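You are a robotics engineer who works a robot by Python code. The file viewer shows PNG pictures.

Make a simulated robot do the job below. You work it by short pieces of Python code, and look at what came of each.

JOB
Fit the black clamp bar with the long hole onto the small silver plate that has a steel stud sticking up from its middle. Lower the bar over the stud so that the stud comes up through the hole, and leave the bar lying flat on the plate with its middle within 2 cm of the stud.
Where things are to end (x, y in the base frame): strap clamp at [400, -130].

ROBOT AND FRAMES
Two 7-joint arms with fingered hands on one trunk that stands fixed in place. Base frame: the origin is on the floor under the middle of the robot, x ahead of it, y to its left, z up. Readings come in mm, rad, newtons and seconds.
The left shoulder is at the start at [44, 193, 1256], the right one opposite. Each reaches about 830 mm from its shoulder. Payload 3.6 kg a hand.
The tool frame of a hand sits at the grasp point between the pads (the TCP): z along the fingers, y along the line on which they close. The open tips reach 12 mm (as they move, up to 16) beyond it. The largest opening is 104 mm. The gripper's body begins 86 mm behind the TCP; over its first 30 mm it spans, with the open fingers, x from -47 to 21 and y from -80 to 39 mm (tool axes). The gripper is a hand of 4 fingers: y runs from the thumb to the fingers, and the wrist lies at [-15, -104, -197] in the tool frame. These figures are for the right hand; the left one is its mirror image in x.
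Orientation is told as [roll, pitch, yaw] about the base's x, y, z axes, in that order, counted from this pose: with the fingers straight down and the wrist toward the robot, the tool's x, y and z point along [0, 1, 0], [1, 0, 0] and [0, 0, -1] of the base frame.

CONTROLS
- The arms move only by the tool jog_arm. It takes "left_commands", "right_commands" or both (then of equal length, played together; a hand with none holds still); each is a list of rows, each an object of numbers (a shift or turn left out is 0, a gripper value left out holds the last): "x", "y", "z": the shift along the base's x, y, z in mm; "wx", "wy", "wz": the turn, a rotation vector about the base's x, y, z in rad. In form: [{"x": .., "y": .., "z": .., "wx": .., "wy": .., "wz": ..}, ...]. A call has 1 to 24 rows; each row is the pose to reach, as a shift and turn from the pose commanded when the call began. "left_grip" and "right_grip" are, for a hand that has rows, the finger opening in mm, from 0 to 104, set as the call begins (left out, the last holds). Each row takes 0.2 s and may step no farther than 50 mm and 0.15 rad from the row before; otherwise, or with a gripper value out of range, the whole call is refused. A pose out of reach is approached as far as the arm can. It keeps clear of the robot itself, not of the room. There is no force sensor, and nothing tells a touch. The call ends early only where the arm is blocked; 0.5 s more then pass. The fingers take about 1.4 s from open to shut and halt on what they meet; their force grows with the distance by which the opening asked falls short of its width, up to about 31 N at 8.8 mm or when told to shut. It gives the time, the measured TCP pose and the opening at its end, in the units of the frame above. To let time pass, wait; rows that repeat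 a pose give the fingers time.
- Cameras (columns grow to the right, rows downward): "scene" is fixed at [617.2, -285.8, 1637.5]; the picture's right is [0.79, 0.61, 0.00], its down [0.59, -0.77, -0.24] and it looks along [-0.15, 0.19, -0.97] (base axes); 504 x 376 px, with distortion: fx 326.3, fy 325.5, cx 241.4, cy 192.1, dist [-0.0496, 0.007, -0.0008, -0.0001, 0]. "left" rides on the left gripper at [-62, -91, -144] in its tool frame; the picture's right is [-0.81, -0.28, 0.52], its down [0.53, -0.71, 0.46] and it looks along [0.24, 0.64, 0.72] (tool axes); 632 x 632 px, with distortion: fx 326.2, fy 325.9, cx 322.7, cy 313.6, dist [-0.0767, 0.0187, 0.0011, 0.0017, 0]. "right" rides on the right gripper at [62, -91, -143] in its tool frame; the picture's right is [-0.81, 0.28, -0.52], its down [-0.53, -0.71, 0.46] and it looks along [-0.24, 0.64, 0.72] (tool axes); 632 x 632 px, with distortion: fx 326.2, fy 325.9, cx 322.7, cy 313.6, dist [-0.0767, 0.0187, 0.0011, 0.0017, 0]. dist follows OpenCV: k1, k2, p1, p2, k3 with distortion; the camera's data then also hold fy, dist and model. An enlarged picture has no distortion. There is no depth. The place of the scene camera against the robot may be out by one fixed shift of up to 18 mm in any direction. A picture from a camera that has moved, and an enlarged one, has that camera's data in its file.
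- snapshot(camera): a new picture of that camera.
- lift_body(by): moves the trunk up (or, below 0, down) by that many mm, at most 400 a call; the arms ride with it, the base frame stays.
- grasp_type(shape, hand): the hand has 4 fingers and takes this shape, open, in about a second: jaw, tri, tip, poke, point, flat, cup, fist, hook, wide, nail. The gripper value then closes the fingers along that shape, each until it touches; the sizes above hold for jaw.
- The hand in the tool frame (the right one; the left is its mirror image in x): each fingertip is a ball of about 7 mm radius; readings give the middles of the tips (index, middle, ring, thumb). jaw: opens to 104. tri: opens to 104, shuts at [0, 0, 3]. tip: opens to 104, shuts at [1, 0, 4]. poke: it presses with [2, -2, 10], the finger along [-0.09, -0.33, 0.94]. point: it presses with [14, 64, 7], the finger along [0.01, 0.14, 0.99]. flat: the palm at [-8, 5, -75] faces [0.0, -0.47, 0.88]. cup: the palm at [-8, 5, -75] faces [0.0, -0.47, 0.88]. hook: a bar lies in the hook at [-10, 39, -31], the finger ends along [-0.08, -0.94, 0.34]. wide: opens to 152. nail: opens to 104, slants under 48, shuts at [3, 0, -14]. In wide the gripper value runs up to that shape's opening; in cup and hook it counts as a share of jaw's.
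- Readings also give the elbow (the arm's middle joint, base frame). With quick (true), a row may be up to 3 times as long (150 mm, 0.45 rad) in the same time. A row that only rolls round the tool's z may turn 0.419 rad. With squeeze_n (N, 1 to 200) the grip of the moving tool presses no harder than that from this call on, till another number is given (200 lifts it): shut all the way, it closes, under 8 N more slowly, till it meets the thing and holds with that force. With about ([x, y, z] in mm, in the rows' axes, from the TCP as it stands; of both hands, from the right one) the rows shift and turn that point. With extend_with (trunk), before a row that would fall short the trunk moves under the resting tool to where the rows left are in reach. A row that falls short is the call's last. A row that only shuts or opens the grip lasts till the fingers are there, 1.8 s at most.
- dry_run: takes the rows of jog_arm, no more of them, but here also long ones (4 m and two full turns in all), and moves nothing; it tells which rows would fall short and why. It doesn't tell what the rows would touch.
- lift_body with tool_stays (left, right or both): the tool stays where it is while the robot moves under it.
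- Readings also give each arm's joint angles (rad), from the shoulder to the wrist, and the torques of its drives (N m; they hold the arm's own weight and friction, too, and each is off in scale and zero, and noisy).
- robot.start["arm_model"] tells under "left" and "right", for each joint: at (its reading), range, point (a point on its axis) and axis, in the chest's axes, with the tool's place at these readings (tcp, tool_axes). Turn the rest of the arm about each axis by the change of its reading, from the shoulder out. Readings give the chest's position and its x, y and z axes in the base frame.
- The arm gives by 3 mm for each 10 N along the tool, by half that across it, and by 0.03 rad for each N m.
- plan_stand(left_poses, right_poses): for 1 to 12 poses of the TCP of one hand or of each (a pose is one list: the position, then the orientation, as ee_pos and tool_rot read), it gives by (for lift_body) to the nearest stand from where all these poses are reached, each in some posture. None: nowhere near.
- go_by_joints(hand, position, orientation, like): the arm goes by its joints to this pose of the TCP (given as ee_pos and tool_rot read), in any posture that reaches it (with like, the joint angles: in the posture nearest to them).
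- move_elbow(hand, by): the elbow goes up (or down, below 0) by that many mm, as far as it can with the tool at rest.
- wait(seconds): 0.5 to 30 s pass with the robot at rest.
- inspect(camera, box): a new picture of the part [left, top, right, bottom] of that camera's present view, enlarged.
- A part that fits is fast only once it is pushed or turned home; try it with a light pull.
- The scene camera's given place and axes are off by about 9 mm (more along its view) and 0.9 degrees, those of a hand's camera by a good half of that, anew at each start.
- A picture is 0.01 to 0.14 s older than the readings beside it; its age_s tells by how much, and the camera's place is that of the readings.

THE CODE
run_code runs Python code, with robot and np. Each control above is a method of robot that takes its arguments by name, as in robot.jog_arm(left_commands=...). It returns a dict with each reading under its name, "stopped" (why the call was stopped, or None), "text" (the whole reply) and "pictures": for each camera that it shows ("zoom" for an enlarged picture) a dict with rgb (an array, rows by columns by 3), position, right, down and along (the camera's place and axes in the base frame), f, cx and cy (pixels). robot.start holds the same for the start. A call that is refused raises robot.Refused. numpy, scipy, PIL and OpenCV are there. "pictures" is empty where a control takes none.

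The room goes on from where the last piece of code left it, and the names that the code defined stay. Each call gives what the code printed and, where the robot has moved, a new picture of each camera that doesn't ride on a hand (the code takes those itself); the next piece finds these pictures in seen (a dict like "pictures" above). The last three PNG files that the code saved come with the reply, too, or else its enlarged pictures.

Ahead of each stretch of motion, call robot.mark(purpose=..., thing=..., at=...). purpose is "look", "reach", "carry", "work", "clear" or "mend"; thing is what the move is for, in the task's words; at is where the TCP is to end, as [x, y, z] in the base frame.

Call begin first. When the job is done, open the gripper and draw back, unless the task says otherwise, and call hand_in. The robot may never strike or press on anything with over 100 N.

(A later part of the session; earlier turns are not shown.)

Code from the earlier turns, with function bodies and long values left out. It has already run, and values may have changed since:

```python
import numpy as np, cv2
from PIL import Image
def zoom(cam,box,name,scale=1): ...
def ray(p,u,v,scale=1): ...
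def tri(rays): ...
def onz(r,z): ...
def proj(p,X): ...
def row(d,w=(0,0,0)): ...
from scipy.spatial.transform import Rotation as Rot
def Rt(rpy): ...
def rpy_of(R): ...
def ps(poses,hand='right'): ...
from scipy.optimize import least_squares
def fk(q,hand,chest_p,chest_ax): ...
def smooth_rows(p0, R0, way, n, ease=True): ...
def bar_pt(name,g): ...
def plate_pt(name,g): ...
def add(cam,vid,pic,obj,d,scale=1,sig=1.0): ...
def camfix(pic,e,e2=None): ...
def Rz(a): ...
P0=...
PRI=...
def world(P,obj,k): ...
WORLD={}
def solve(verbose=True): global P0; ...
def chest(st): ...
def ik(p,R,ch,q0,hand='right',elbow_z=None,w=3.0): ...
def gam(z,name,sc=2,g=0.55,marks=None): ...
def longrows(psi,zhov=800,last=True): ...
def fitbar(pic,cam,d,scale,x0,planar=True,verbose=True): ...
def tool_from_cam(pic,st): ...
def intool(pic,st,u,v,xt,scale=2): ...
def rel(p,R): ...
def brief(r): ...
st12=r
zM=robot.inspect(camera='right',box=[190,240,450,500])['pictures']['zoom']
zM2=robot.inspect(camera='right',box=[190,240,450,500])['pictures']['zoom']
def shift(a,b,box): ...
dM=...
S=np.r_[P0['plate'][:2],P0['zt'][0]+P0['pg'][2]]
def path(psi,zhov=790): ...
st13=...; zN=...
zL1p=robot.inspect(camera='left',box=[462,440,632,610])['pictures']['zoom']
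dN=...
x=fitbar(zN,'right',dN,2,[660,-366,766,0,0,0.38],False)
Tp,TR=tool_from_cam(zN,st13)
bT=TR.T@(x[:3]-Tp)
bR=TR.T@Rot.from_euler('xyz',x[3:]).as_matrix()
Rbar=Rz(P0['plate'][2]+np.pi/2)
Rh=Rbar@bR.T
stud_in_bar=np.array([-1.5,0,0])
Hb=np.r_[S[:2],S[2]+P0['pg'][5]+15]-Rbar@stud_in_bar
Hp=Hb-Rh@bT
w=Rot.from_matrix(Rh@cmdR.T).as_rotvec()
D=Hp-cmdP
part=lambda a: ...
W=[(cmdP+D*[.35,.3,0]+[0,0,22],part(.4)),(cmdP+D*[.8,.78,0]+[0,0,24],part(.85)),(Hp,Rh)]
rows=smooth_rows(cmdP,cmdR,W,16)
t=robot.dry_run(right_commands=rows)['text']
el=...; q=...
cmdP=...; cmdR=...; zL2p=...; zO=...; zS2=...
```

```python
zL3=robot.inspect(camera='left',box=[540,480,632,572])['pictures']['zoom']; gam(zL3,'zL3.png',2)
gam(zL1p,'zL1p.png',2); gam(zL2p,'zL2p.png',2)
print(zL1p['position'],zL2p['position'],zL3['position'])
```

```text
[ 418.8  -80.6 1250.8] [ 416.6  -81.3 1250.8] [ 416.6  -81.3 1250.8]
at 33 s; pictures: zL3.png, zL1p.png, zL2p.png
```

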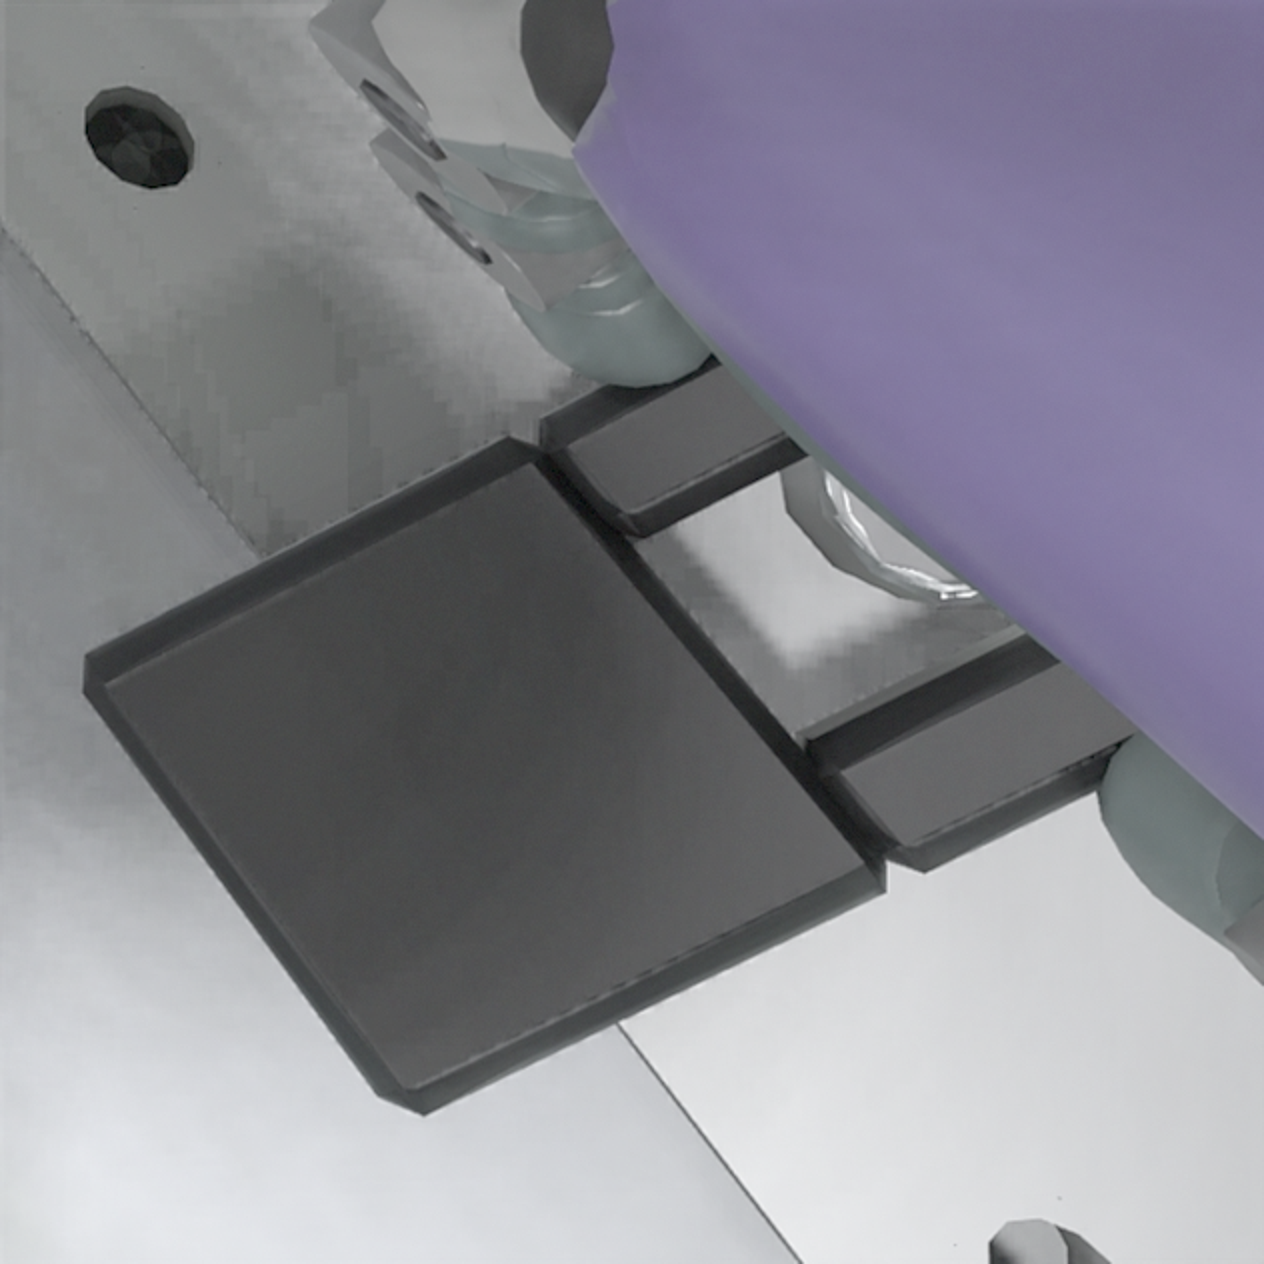

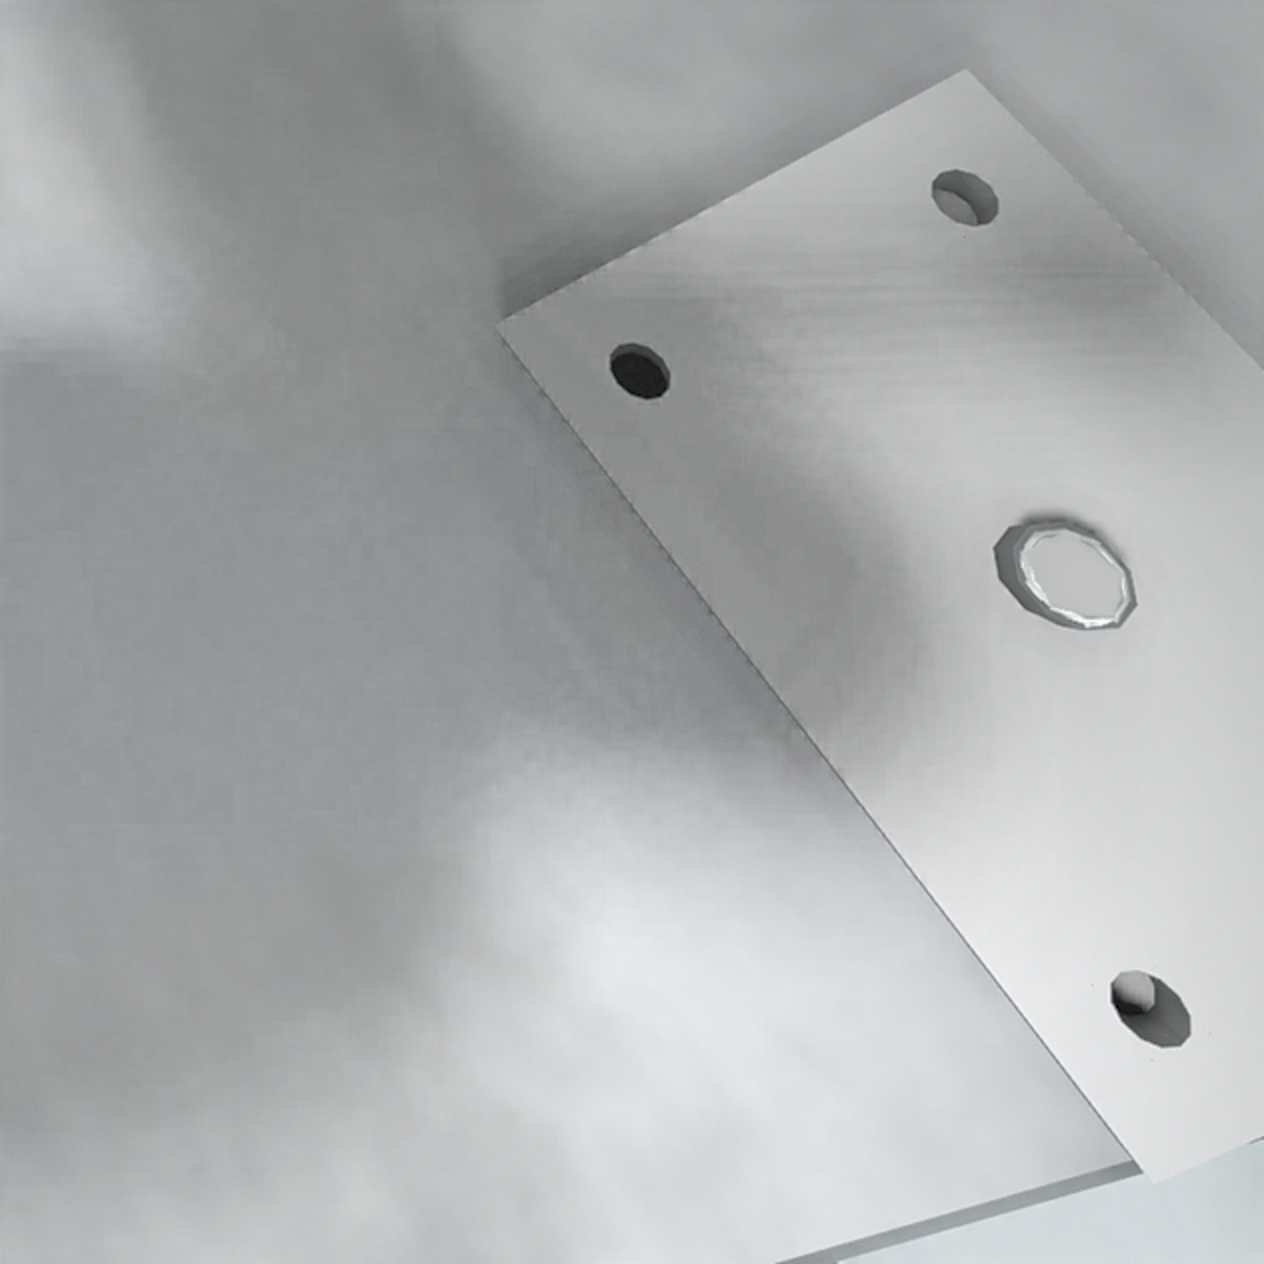

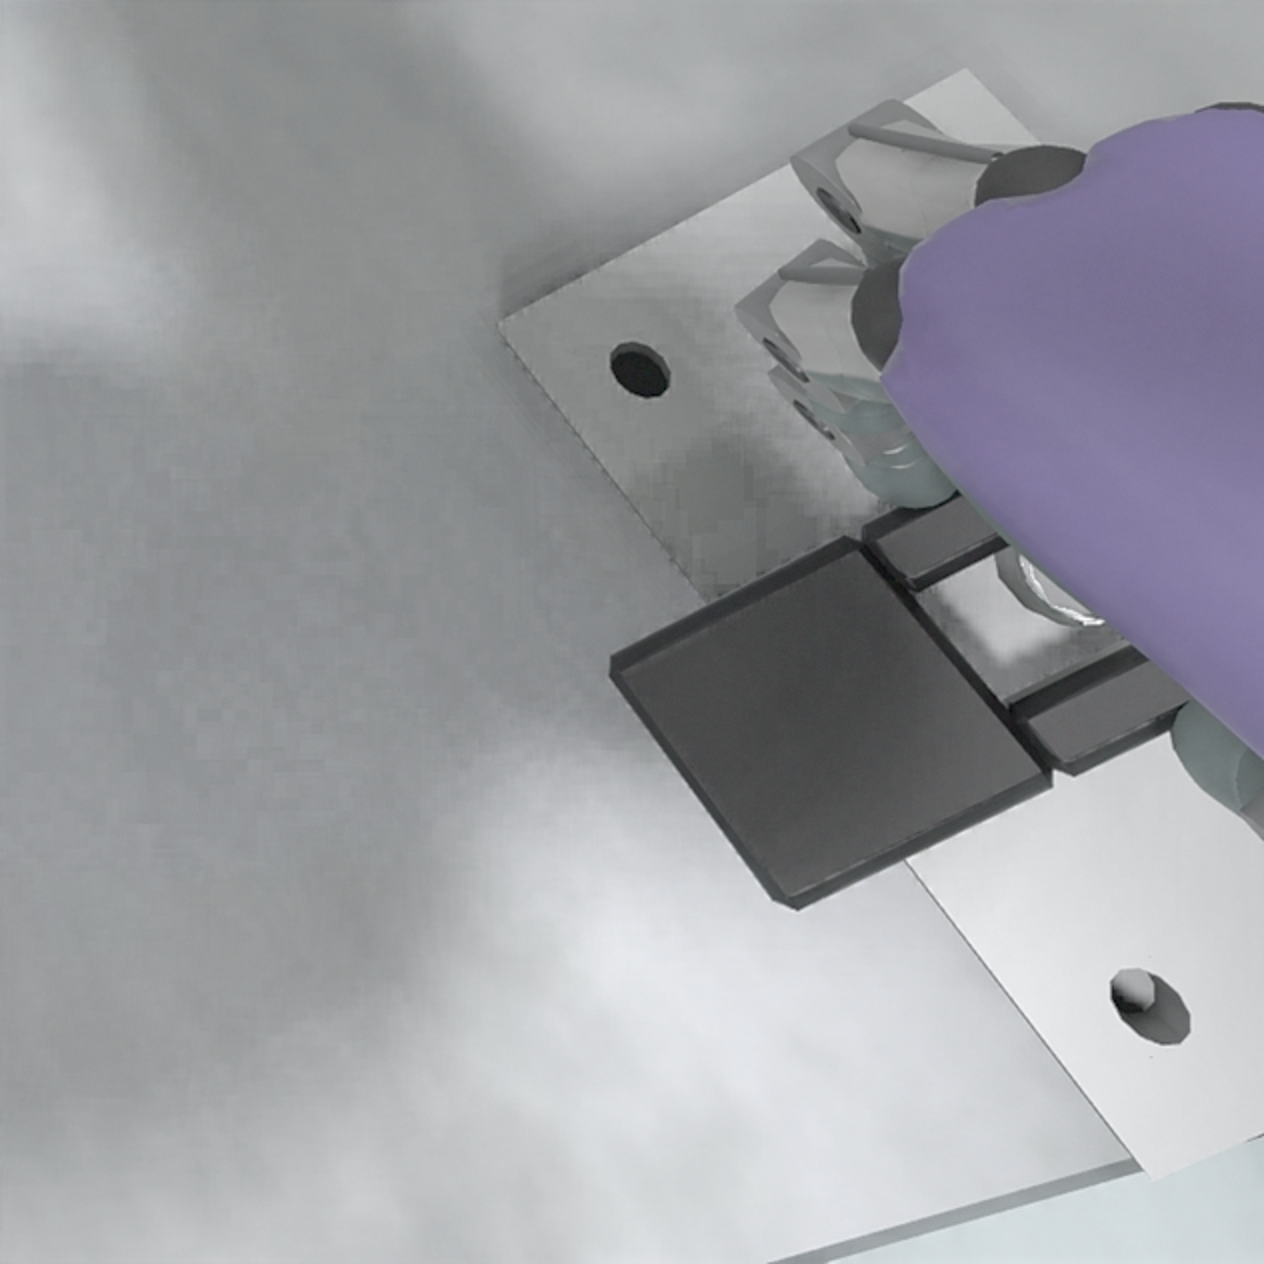

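```python
P0['b2']=np.array([397,-133,772,0,0,1.666])
WORLD['b2']=lambda P,k:P['b2'][:3]+Rot.from_euler('xyz',P['b2'][3:]).as_matrix()@bar_pt(k,P['bg'])
add('left','L2',zL3,'b2',dict(FR=(104,684),FL=(410,1089),fR=(532,463),fL=(868,868),gR=(568,449),gr=(622,513),gl=(840,771),gL=(901,846)),2,1.5)
add('left','L2',zL3,'plate',dict(hfl=(139,137)),2,1.2)
add('left','L2',zL2p,'plate',dict(cfl=(499,325),cfr=(966,68),hfl=(640,370),hnl=(1150,1006),cnl=(1154,1180),stud=(1077,575)),2,0.8)
add('left','L1',zL1p,'plate',dict(cfl=(497,326),cfr=(966,69),hfl=(640,371),hfr=(965,197),hnl=(1150,1009),cnl=(1154,1183),stud=(1077,577)),2,0.8)
add('right','R5',zO,'b2',dict(FR=(359,310),FL=(261,463),fR=(593,436),fL=(530,598),gR=(616,447),gr=(603,474),gl=(560,575),gL=(548,606),FLb=(239,518),fLb=(493,641),gLb=(513,652),grb=(574,525),NL=(1034,851),NLb=(976,882)),2,1.0)
add('right','R5',zO,'plate',dict(cfl=(474,338),cnl=(137,951),cnr=(696,1189),hnl=(290,887),hnr=(640,1044),bnl=(120,976),bnr=(622,1188)),2,0.8)
add('scene','S',zS2,'b2',dict(FL=(573,88),FR=(677,147),NL=(280,507),NR=(387,572)),2,1.5)
for v in ('R0','R1','R2','R4','R5','L0','L1','L2'):
    P0.setdefault('v'+v,np.zeros(6)); PRI['v'+v]=np.array([.9,.9,.9,2,2,2])
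sol=solve()
def report(key='b2'):
    Rb=Rot.from_euler('xyz',P0[key][3:]).as_matrix(); st_=world(P0,'plate','stud')
    with np.printoptions(precision=2):
        print('stud top',st_,'bar',P0[key][:3],'world offset stud-bar',st_-P0[key][:3],'in bar frame',Rb.T@(st_-P0[key][:3]))
report()
c=camfix(zL1p,P0['left'],P0['vL1']); st_=world(P0,'plate','stud')
print('stud radius',[round(float(np.linalg.norm((onz(ray(c,u,v,2),st_[2]-1)-st_)[:2])),2) for u,v in ((1137,602),(1131,568),(1123,626),(1092,630),(1062,521),(1101,535))])
```

```text
scene [ 9.501  9.415  0.51  -2.587  3.867 -5.851] +- [3.729 3.644 2.461 3.717 4.027 2.911]
left [-0.49  -1.325  2.486  5.471 -5.885 -6.357] +- [1.575 1.272 1.777 2.317 2.657 2.834]
right [-0.387  2.217 -0.44   2.772  0.928  4.007] +- [0.755 0.804 1.469 2.328 2.234 2.563]
zt [704.232] +- [1.298]
bar [ 709.177 -372.571    0.001] +- [0.815 0.99  0.003]
plate [ 398.122 -133.146    0.096] +- [1.    0.908 0.003]
bg [123.321  31.291  15.162   1.622 -25.593  20.464  14.745] +- [0.369 0.123 0.151 0.032 0.112 0.092 0.135]
pg [120.144  90.049  28.602  45.139  30.148  25.036] +- [0.338 0.264 0.342 0.134 0.106 0.485]
vR1 [ 0.464  0.174  0.365 -0.068  1.287  0.343] +- [0.683 0.668 0.679 1.671 1.793 1.532]
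vL0 [-0.041  0.267 -1.636  0.448  1.206 -0.414] +- [0.722 0.735 0.943 1.532 1.669 1.532]
vR0 [ 0.147  0.147 -0.85   0.299 -0.116 -0.052] +- [0.752 0.749 0.822 1.604 1.596 1.496]
vR2 [ 0.098 -0.178  0.128  0.332  0.071  0.384] +- [0.611 0.598 0.601 1.783 1.777 1.507]
vR3 [-0.064 -0.03   0.005  0.038 -0.082  0.001] +- [0.388 0.38  0.4   0.987 0.993 1.   ]
vR4 [-0.348  0.095 -0.695 -0.145 -0.242  1.198] +- [0.66  0.6   0.719 1.888 1.909 1.91 ]
b2 [ 397.824 -131.323  772.756    0.008    0.01     1.673] +- [1.017 0.9   1.299 0.012 0.005 0.004]
vR5 [-0.064  0.099  1.007 -0.212 -0.492 -1.403] +- [0.712 0.72  0.707 1.728 1.768 1.64 ]
vL1 [ 0.354  0.247  0.521 -0.428 -0.048 -0.494] +- [0.757 0.75  0.785 1.55  1.594 1.546]
vL2 [-0.357 -0.666  0.986  0.636 -2.006  0.175] +- [0.742 0.772 0.843 1.544 1.733 1.531]
rms 0.6315016176624557
  off R5 b2 grb [-4.  -1.9]
stud top [ 398.12 -133.15  757.87] bar [ 397.82 -131.32  772.76] world offset stud-bar [  0.3   -1.82 -14.89] in bar frame [ -1.69  -0.23 -14.9 ]
stud radius [6.84, 7.18, 6.92, 6.7, 7.15, 7.41]
at 33 s; pictures: none, as the robot has not moved
```

```python
from scipy.ndimage import map_coordinates
def rect(pic,c,z,half=(22,22),res=0.04,cen=None,ang=None):
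    # top-down view at height z: rows = across the slot (far side up), columns = along it
    cen=world(P0,'plate','stud') if cen is None else cen; ang=P0['b2'][5] if ang is None else ang
    ex=np.array([np.cos(ang),np.sin(ang),0]); ea=np.array([np.sin(ang),-np.cos(ang),0])
    a=np.arange(-half[0],half[0]+1e-6,res); b=np.arange(-half[1],half[1]+1e-6,res)
    X=np.r_[cen[:2],z]-a[None,:,None]*ex-b[:,None,None]*ea
    v=X-c['position']; d=v@c['along']
    u=c['cx']+c['f']*(v@c['right'])/d; w=c['cy']+c['f']*(v@c['down'])/d
    return cv2.remap(pic['rgb'],u.astype(np.float32),w.astype(np.float32),cv2.INTER_CUBIC),a,b
def grid(I,a,b,step=2):
    I=(255*(I/255.)**0.6).astype(np.uint8).copy()
    for y in range(int(np.ceil(b[0])),int(b[-1])+1):
        j=int(round((y-b[0])/(b[1]-b[0])))
        cv2.line(I,(0,j),(14 if y%step else 26,j),(255,0,0),1)
        if y%step==0: cv2.putText(I,str(-y),(28,j+4),0,0.4,(255,0,0),1)
    return I
zs=world(P0,'plate','stud')[2]
c1=camfix(zL1p,P0['left'],P0['vL1']); I1,a,b=rect(zL1p,c1,zs-1.2,half=(12,18))
c3=camfix(zL3,P0['left'],P0['vL2']); I3,a3,b3=rect(zL3,c3,P0['b2'][2]+13.5,half=(26,18))
Image.fromarray(np.hstack([grid(I1,a,b),grid(I3,a3,b3)[:,:800]])).save('rect.png')
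g=I3.astype(float).mean(2)
for col in (-17,-14,-11):
    i=int((col-a3[0])/0.04); pr=g[:,i-8:i+8].mean(1); d=np.gradient(cv2.GaussianBlur(pr[:,None],(1,0),0,sigmaY=2)[:,0])
    from scipy.signal import find_peaks
    pk,_=find_peaks(abs(d),height=0.5); print(col,[(round(-b3[k],2),round(d[k],1)) for k in pk])
```

```text
-17 [(np.float64(17.76), np.float64(-3.6)), (np.float64(16.68), np.float64(0.5)), (np.float64(16.44), np.float64(0.6)), (np.float64(16.16), np.float64(-5.4)), (np.float64(14.08), np.float64(3.1)), (np.float64(9.2), np.float64(-1.1)), (np.float64(8.96), np.float64(2.9)), (np.float64(8.68), np.float64(-5.3)), (np.float64(7.48), np.float64(-0.6)), (np.float64(7.16), np.float64(17.4)), (np.float64(6.88), np.float64(-0.9)), (np.float64(6.08), np.float64(0.6)), (np.float64(0.4), np.float64(0.6)), (np.float64(-1.68), np.float64(-0.8)), (np.float64(-2.44), np.float64(-2.4)), (np.float64(-3.48), np.float64(-1.8)), (np.float64(-6.2), np.float64(-3.8)), (np.float64(-6.88), np.float64(-5.4)), (np.float64(-8.84), np.float64(2.3)), (np.float64(-9.16), np.float64(4.9)), (np.float64(-9.4), np.float64(-0.5)), (np.float64(-14.04), np.float64(-2.1)), (np.float64(-14.24), np.float64(1.6)), (np.float64(-14.44), np.float64(-3.5)), (np.float64(-15.24), np.float64(0.7)), (np.float64(-15.92), np.float64(18.1))]
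-14 [(np.float64(16.0), np.float64(-0.7)), (np.float64(15.48), np.float64(-3.5)), (np.float64(14.44), np.float64(1.1)), (np.float64(14.08), np.float64(4.3)), (np.float64(9.12), np.float64(-2.9)), (np.float64(8.92), np.float64(2.7)), (np.float64(8.64), np.float64(-4.4)), (np.float64(7.2), np.float64(18.6)), (np.float64(-2.08), np.float64(-1.7)), (np.float64(-2.64), np.float64(-2.6)), (np.float64(-3.2), np.float64(-2.6)), (np.float64(-5.92), np.float64(0.8)), (np.float64(-6.2), np.float64(-3.4)), (np.float64(-6.88), np.float64(-5.5)), (np.float64(-8.76), np.float64(1.9)), (np.float64(-9.12), np.float64(4.3)), (np.float64(-14.08), np.float64(-2.7)), (np.float64(-14.28), np.float64(1.8)), (np.float64(-14.48), np.float64(-3.5)), (np.float64(-15.2), np.float64(0.5)), (np.float64(-15.92), np.float64(20.9)), (np.float64(-16.2), np.float64(-1.2))]
-11 [(np.float64(15.04), np.float64(-0.9)), (np.float64(14.56), np.float64(-6.2)), (np.float64(14.08), np.float64(5.4)), (np.float64(9.16), np.float64(-1.8)), (np.float64(8.92), np.float64(3.0)), (np.float64(8.68), np.float64(-5.5)), (np.float64(7.2), np.float64(19.8)), (np.float64(5.24), np.float64(-5.8)), (np.float64(4.4), np.float64(-0.7)), (np.float64(3.56), np.float64(-0.9)), (np.float64(3.2), np.float64(0.6)), (np.float64(3.04), np.float64(0.7)), (np.float64(2.72), np.float64(-1.2)), (np.float64(2.2), np.float64(1.0)), (np.float64(1.92), np.float64(-0.8)), (np.float64(1.36), np.float64(0.7)), (np.float64(0.92), np.float64(4.6)), (np.float64(0.44), np.float64(4.5)), (np.float64(-0.08), np.float64(-0.6)), (np.float64(-1.8), np.float64(-1.0)), (np.float64(-2.28), np.float64(-2.2)), (np.float64(-3.52), np.float64(-3.1)), (np.float64(-6.2), np.float64(-2.1)), (np.float64(-6.88), np.float64(-5.7)), (np.float64(-8.72), np.float64(1.4)),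 (np.float64(-9.12), np.float64(3.9)), (np.float64(-14.04), np.float64(-1.0)), (np.float64(-14.24), np.float64(1.9)), (np.float64(-14.48), np.float64(-4.7)), (np.float64(-15.6), np.float64(2.9)), (np.float64(-15.92), np.float64(19.6))]
at 33 s; pictures: rect.png
```

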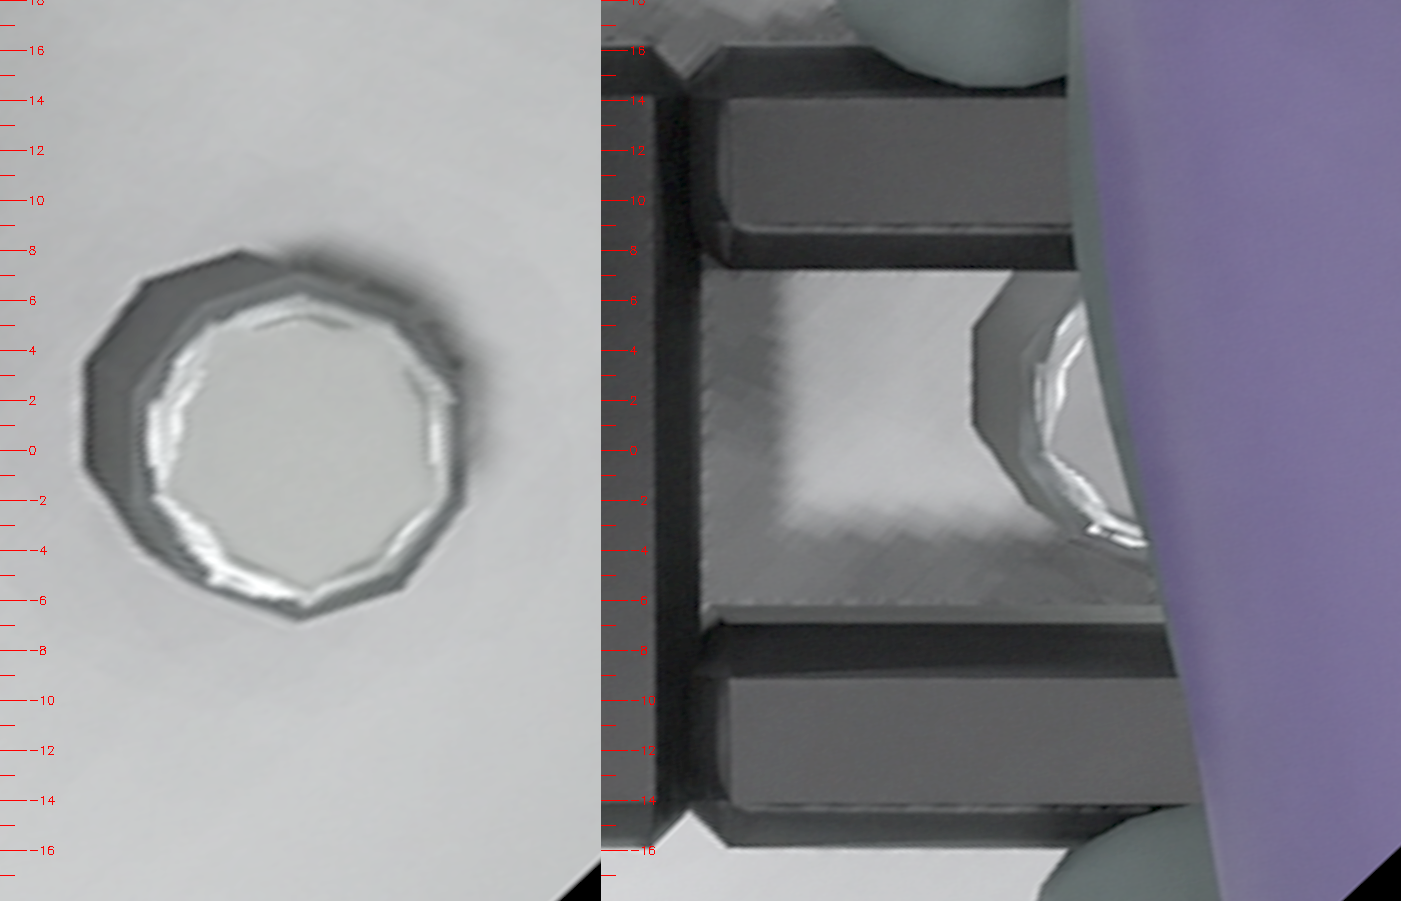

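```python
ang=P0['b2'][5]; ea=np.array([np.sin(ang),-np.cos(ang),0]); ex=np.array([np.cos(ang),np.sin(ang),0])
zbar0=P0['b2'][2]; cmd0=cmdP.copy()
def measure(name='rect.png',dz=None):
    z3=robot.inspect(camera='left',box=[540,480,632,572])['pictures']['zoom']
    sh,qq=shift(zL3,z3,(30,30,110,105))
    c=dict(c3); c['cx']=c3['cx']+sh[0]; c['cy']=c3['cy']+sh[1]
    zb=zbar0+(cmdP[2]-cmd0[2] if dz is None else dz)
    I,a,b=rect(z3,c,zb+13.5,half=(30,19))
    g=I.astype(float).mean(2)
    out=[]
    for col in (-18,-15):
        i=int((col-a[0])/0.04); pr=g[:,i-15:i+15].mean(1); d=np.gradient(cv2.GaussianBlur(pr[:,None],(1,0),0,sigmaY=2)[:,0])
        pk,_=find_peaks(abs(d),height=1.5); print(col,[(float(round(-b[k],2)),float(round(d[k],1))) for k in pk])
    print('plate shift px',sh,qq,'bar bottom z',round(zb,1))
    Image.fromarray(grid(I,a,b)[:,:1000]).save(name)
    return z3
robot.mark(purpose='carry',thing='black clamp bar',at=[400,-133,744])
d=0.25*ea+[0,0,-13]
r=robot.jog_arm(right_commands=[row(d*k) for k in (.3,.65,.9,1)]); cmdP=cmdP+d; brief(r); st15=r
z4=measure()
zP=robot.inspect(camera='right',box=[150,220,470,540])['pictures']['zoom']; gam(zP,'zP.png')
print(shift(zO,zP,(160,140,200,185)),shift(zO,zP,(490,410,530,450)))
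```

```text
34.2 None [399.6, -132.3, 773.5] [0.091, 0.009, 0.092] w 26.4 [[8.5, 20.7, 4.4], [-9.3, 19.9, 3.7], [-25.3, -4.3, -66.1], [0.1, -22.3, 3.8]] 
 q [0.546, 0.688, -0.55, 2.327, 0.243, -1.367, 0.791] tq [6.43, 3.27, 4.29, 6.02, -0.66, 0.79, 0.06]
-18 [(18.24, -1.9), (17.36, -6.1), (15.24, 2.7), (10.16, 2.9), (9.88, -5.2), (8.36, 12.9), (-2.36, -2.0), (-3.04, -1.5), (-5.08, -4.3), (-5.72, -4.1), (-7.96, 4.1), (-12.88, -2.2), (-13.32, -2.9), (-14.76, 19.2)]
-15 [(17.28, -1.9), (16.92, -1.9), (15.24, 3.0), (10.12, 3.0), (9.84, -5.1), (8.36, 15.3), (-2.68, -2.4), (-3.12, -2.6), (-5.08, -3.6), (-5.72, -4.1), (-7.6, 1.7), (-8.0, 4.0), (-12.88, -1.7), (-13.08, 1.6), (-13.32, -3.7), (-14.76, 17.8)]
plate shift px [-0.   0.7] 1.0 bar bottom z 759.8
(array([0.1, 0.1]), 1.0) (array([0., 0.]), 1.0)
at 34 s; pictures: scene, rect.png, zP.png
```

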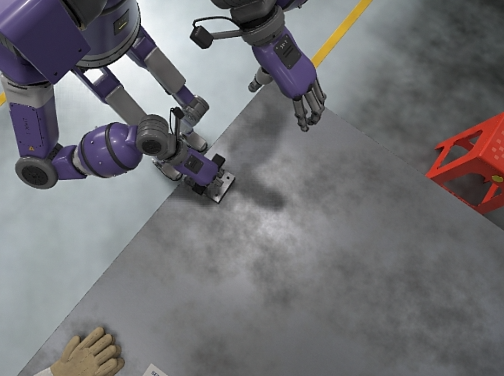

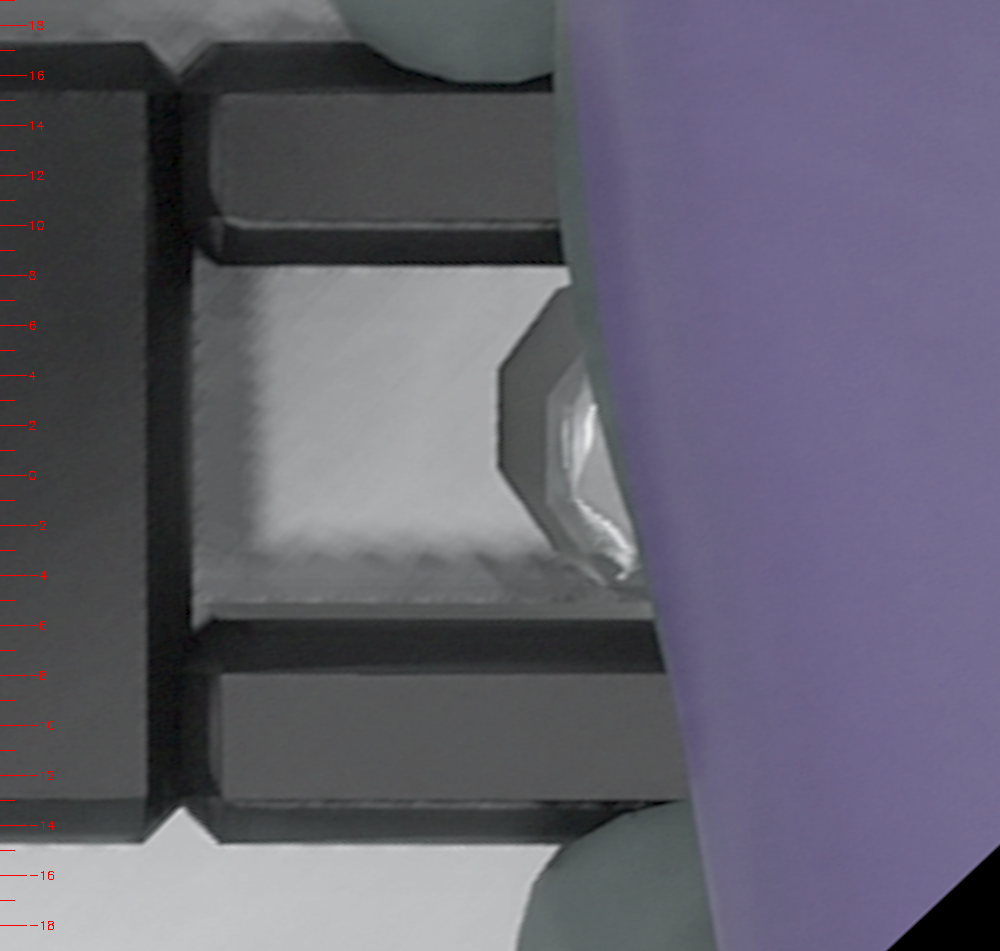

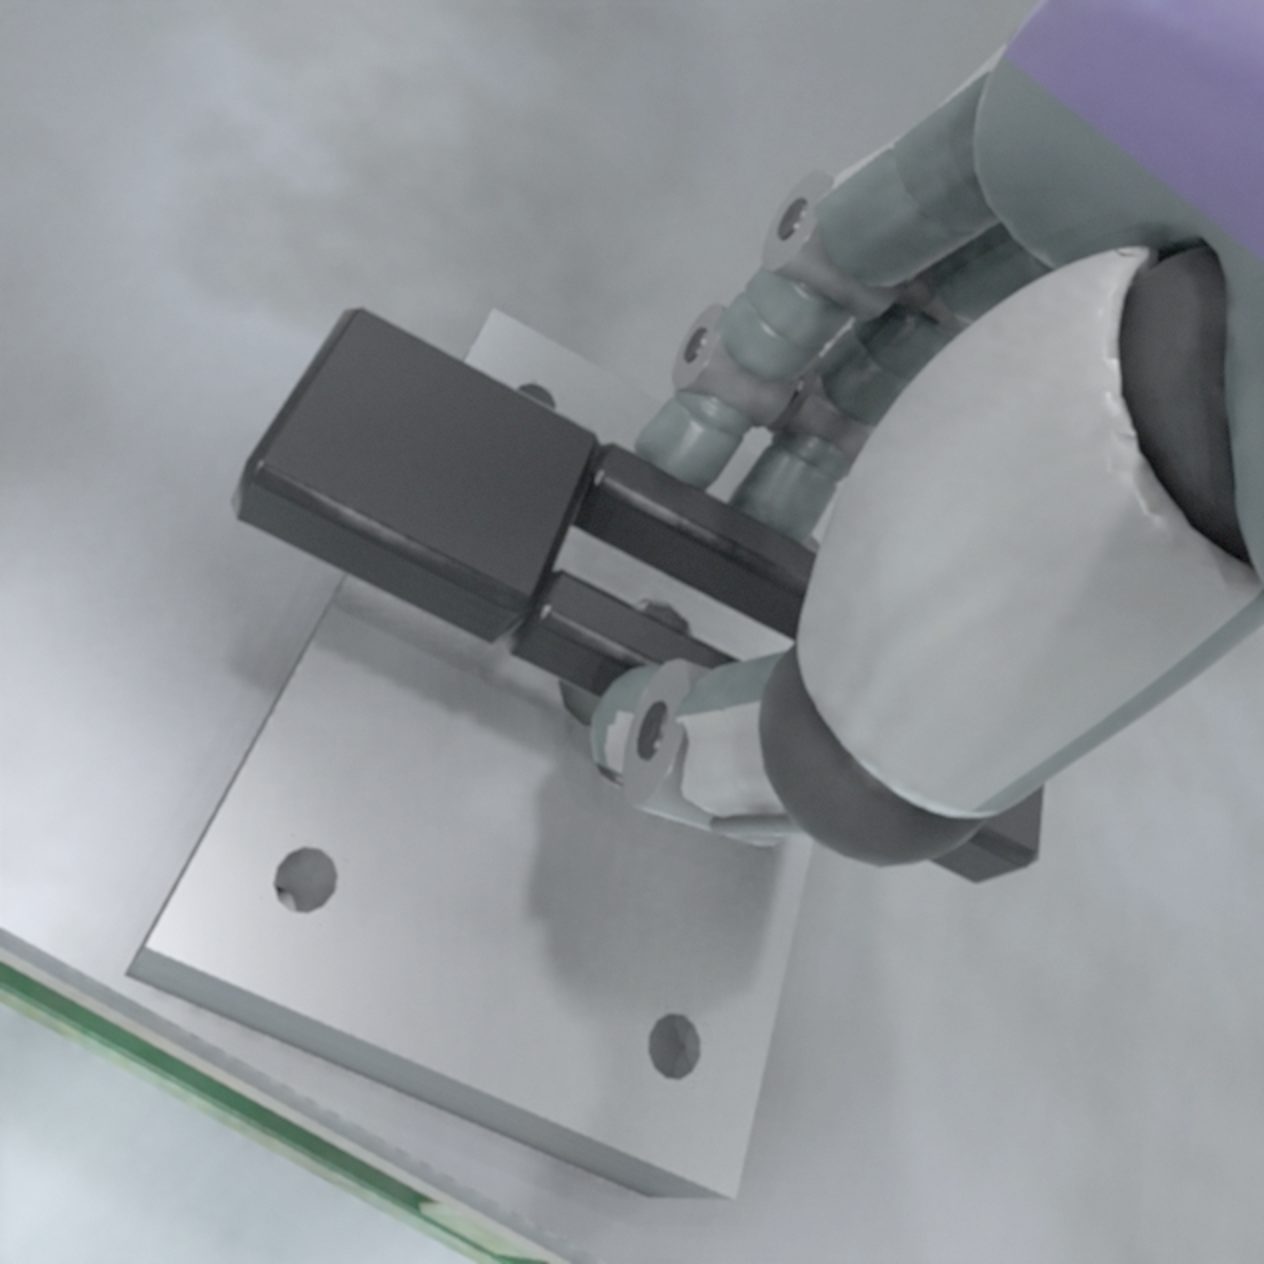

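```python
def rel_from_right(pic,dpl,dbar=None):
    # place of the camera from the plate's features; then the bar, as it sat in the picture zO
    c0=camfix(pic,P0['right']); ks=list(dpl)
    def f(e): 
        c=camfix(pic,P0['right'],e)
        return np.r_[np.concatenate([(proj(c,world(P0,'plate',k))-((np.array(dpl[k])+.5)/2-.5))/0.6 for k in ks]),e/np.array([3,3,3,3,3,3])]
    s_=least_squares(f,np.zeros(6)); c=camfix(pic,P0['right'],s_.x)
    cO=camfix(zO,P0['right'],P0['vR5'])
    Rc=lambda c:np.array([c['right'],c['down'],c['along']]).T
    pb=c['position']+Rc(c)@Rc(cO).T@(P0['b2'][:3]-cO['position'])
    Rb=Rc(c)@Rc(cO).T@Rot.from_euler('xyz',P0['b2'][3:]).as_matrix()
    with np.printoptions(precision=3): print('bar',pb,Rot.from_matrix(Rb).as_euler('xyz'),'stud top in bar frame',Rb.T@(world(P0,'plate','stud')-pb),'rms',np.sqrt((s_.fun[:-6]**2).mean()))
    return pb
pb=rel_from_right(zP,dict(cfl=(493,308),cnl=(145,946),cnr=(735,1199),hnl=(305.5,879.5),hnr=(675,1046),bnl=(127,973),bnr=(650,1196)))
gap=pb[2]-zs; print('gap',gap)
d=-0.9*ea+[0,0,-max(0,gap-1.0)]
r=robot.jog_arm(right_commands=[row(d*k) for k in (.7,1)]); cmdP=cmdP+d; brief(r); st16=r
z5=measure(dz=pb[2]+d[2]-zbar0)
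zQ=robot.inspect(camera='right',box=[150,220,470,540])['pictures']['zoom']; gam(zQ,'zQ.png')
print(shift(zO,zQ,(160,140,200,185)),shift(zO,zQ,(490,410,530,450)))
```

```text
bar [ 399.034 -130.958  760.084] [0.012 0.01  1.673] stud top in bar frame [-2.061  1.103 -2.249] rms 0.6506914741262112
gap 2.213697720990922
34.8 None [398.5, -133.0, 770.5] [0.091, 0.007, 0.092] w 26.4 [[8.5, 20.7, 4.4], [-9.3, 19.9, 3.7], [-25.3, -4.3, -66.1], [0.1, -22.3, 3.8]] 
 q [0.539, 0.691, -0.548, 2.327, 0.239, -1.36, 0.791] tq [6.38, 4.05, 4.42, 6.13, -0.62, 0.81, 0.1]
-18 [(17.4, -2.2), (16.24, -5.4), (14.12, 2.9), (9.0, 2.7), (8.76, -4.9), (7.24, 13.9), (-3.28, -2.3), (-4.2, -2.7), (-6.16, -3.1), (-6.84, -4.3), (-9.04, 4.3), (-14.0, -2.6), (-14.4, -2.8), (-15.84, 21.4)]
-15 [(16.2, -3.3), (14.12, 3.6), (9.0, 2.7), (8.72, -4.9), (7.24, 16.2), (-3.64, -2.5), (-4.2, -3.4), (-6.16, -3.0), (-6.84, -4.1), (-8.72, 1.6), (-9.12, 4.3), (-14.4, -3.8), (-15.88, 18.7)]
plate shift px [0.3 0.8] 0.99 bar bottom z 758.9
(array([0.1, 0.1]), 1.0) (array([0., 0.]), 1.0)
at 35 s; pictures: scene, rect.png, zQ.png
```

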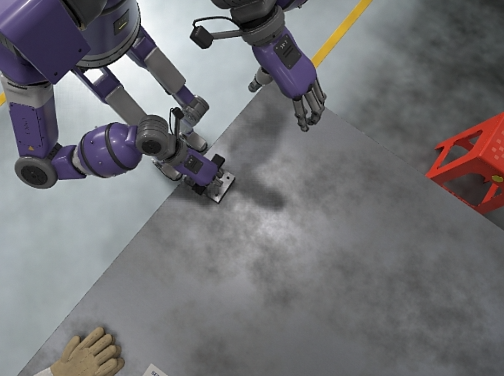

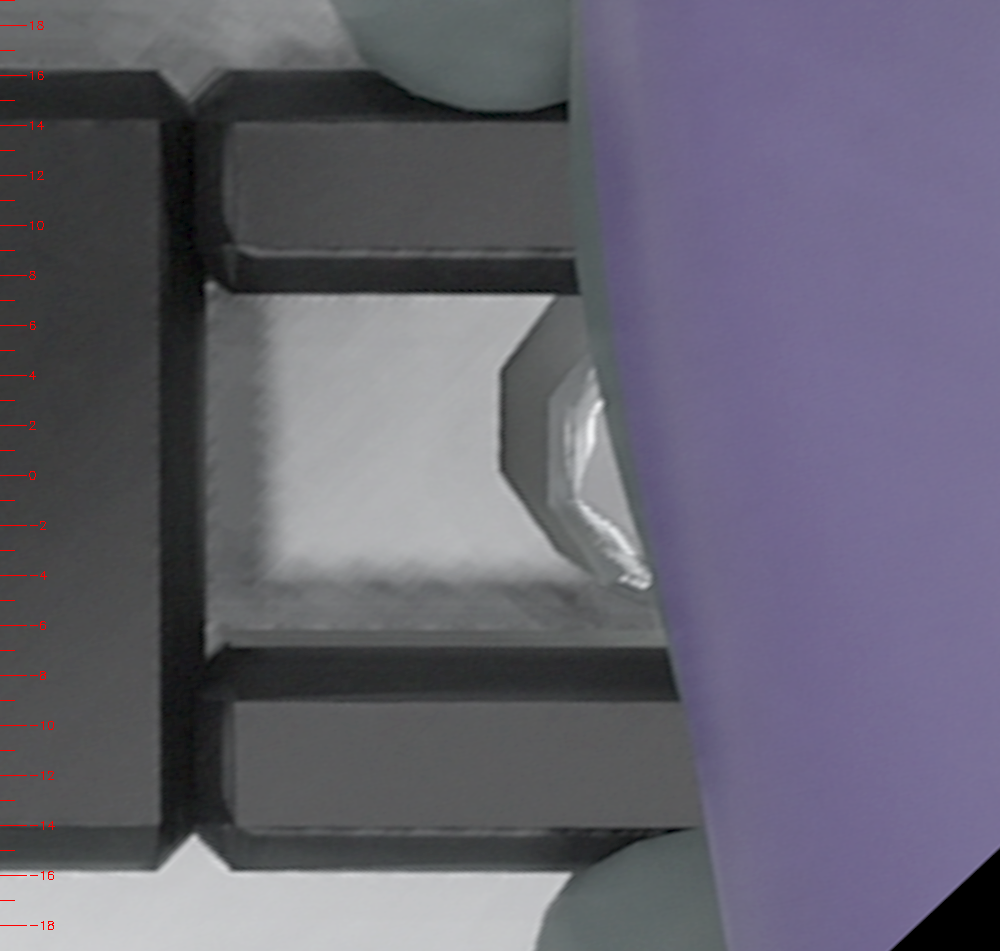

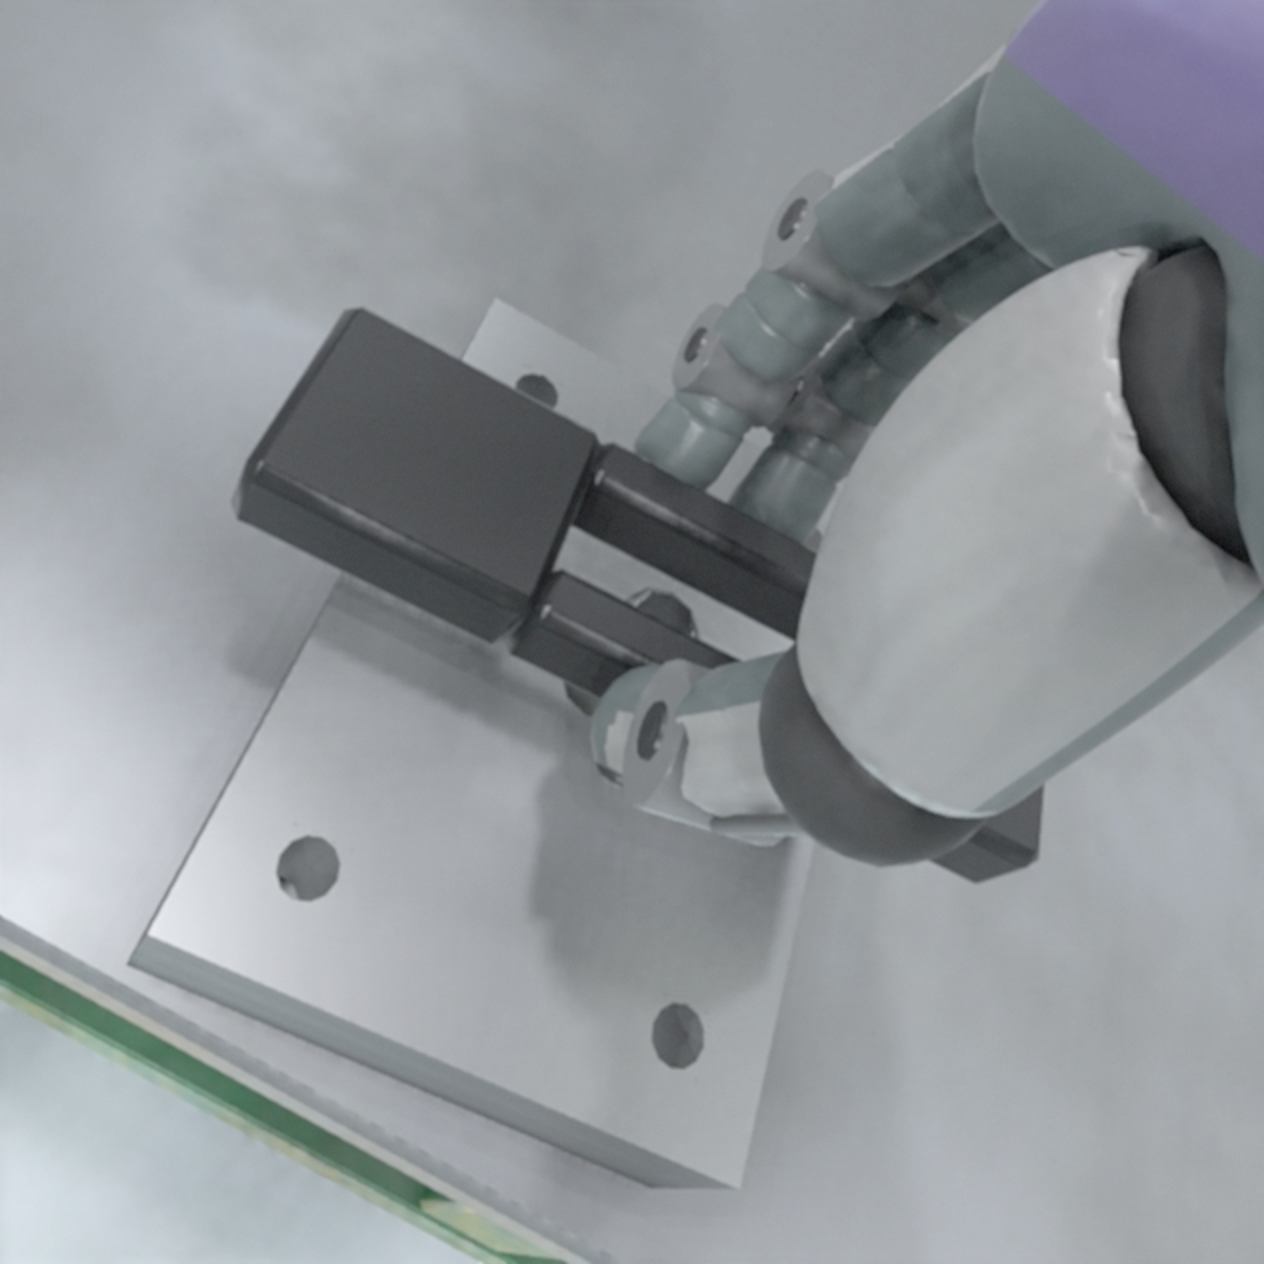

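```python
zb=pb[2]+d[2]
d=np.array([0,0,-5.])
r=robot.jog_arm(right_commands=[row(d*k) for k in (.25,.5,.75,1)]); cmdP=cmdP+d; brief(r); st17=r; zb+=d[2]
z6=measure(dz=zb-zbar0)
zU=robot.inspect(camera='right',box=[150,220,470,540])['pictures']['zoom']; gam(zU,'zU.png')
print(shift(zO,zU,(160,140,200,185)),shift(zO,zU,(490,410,530,450)))
```

```text
36.1 None [399.8, -133.1, 766.7] [0.091, 0.007, 0.092] w 26.1 [[8.5, 20.7, 4.4], [-9.3, 19.9, 3.7], [-25.3, -4.3, -66.1], [0.1, -22.3, 3.8]] 
 q [0.532, 0.689, -0.552, 2.316, 0.23, -1.346, 0.791] tq [5.86, 3.25, 3.97, 5.51, -0.59, 0.72, 0.06]
-18 [(17.48, -2.4), (17.16, -2.4), (16.24, -5.4), (14.12, 3.3), (9.04, 3.0), (8.76, -5.2), (7.24, 13.9), (-3.76, -2.9), (-4.12, -3.2), (-4.6, -2.0), (-5.88, 1.6), (-6.16, -4.0), (-6.84, -3.8), (-9.08, 4.6), (-14.0, -2.0), (-14.4, -3.3), (-15.84, 20.4)]
-15 [(16.24, -4.6), (14.16, 3.5), (9.0, 2.8), (8.72, -5.3), (7.24, 15.3), (-3.8, -3.4), (-4.24, -3.3), (-6.84, -3.6), (-8.76, 1.6), (-9.08, 4.4), (-14.0, -1.9), (-14.2, 1.5), (-14.44, -3.9), (-15.88, 20.5)]
plate shift px [0.3 0.5] 0.99 bar bottom z 753.9
(array([0. , 0.5]), 0.99) (array([0.9, 0.2]), 1.0)
at 36 s; pictures: scene, rect.png, zU.png
```

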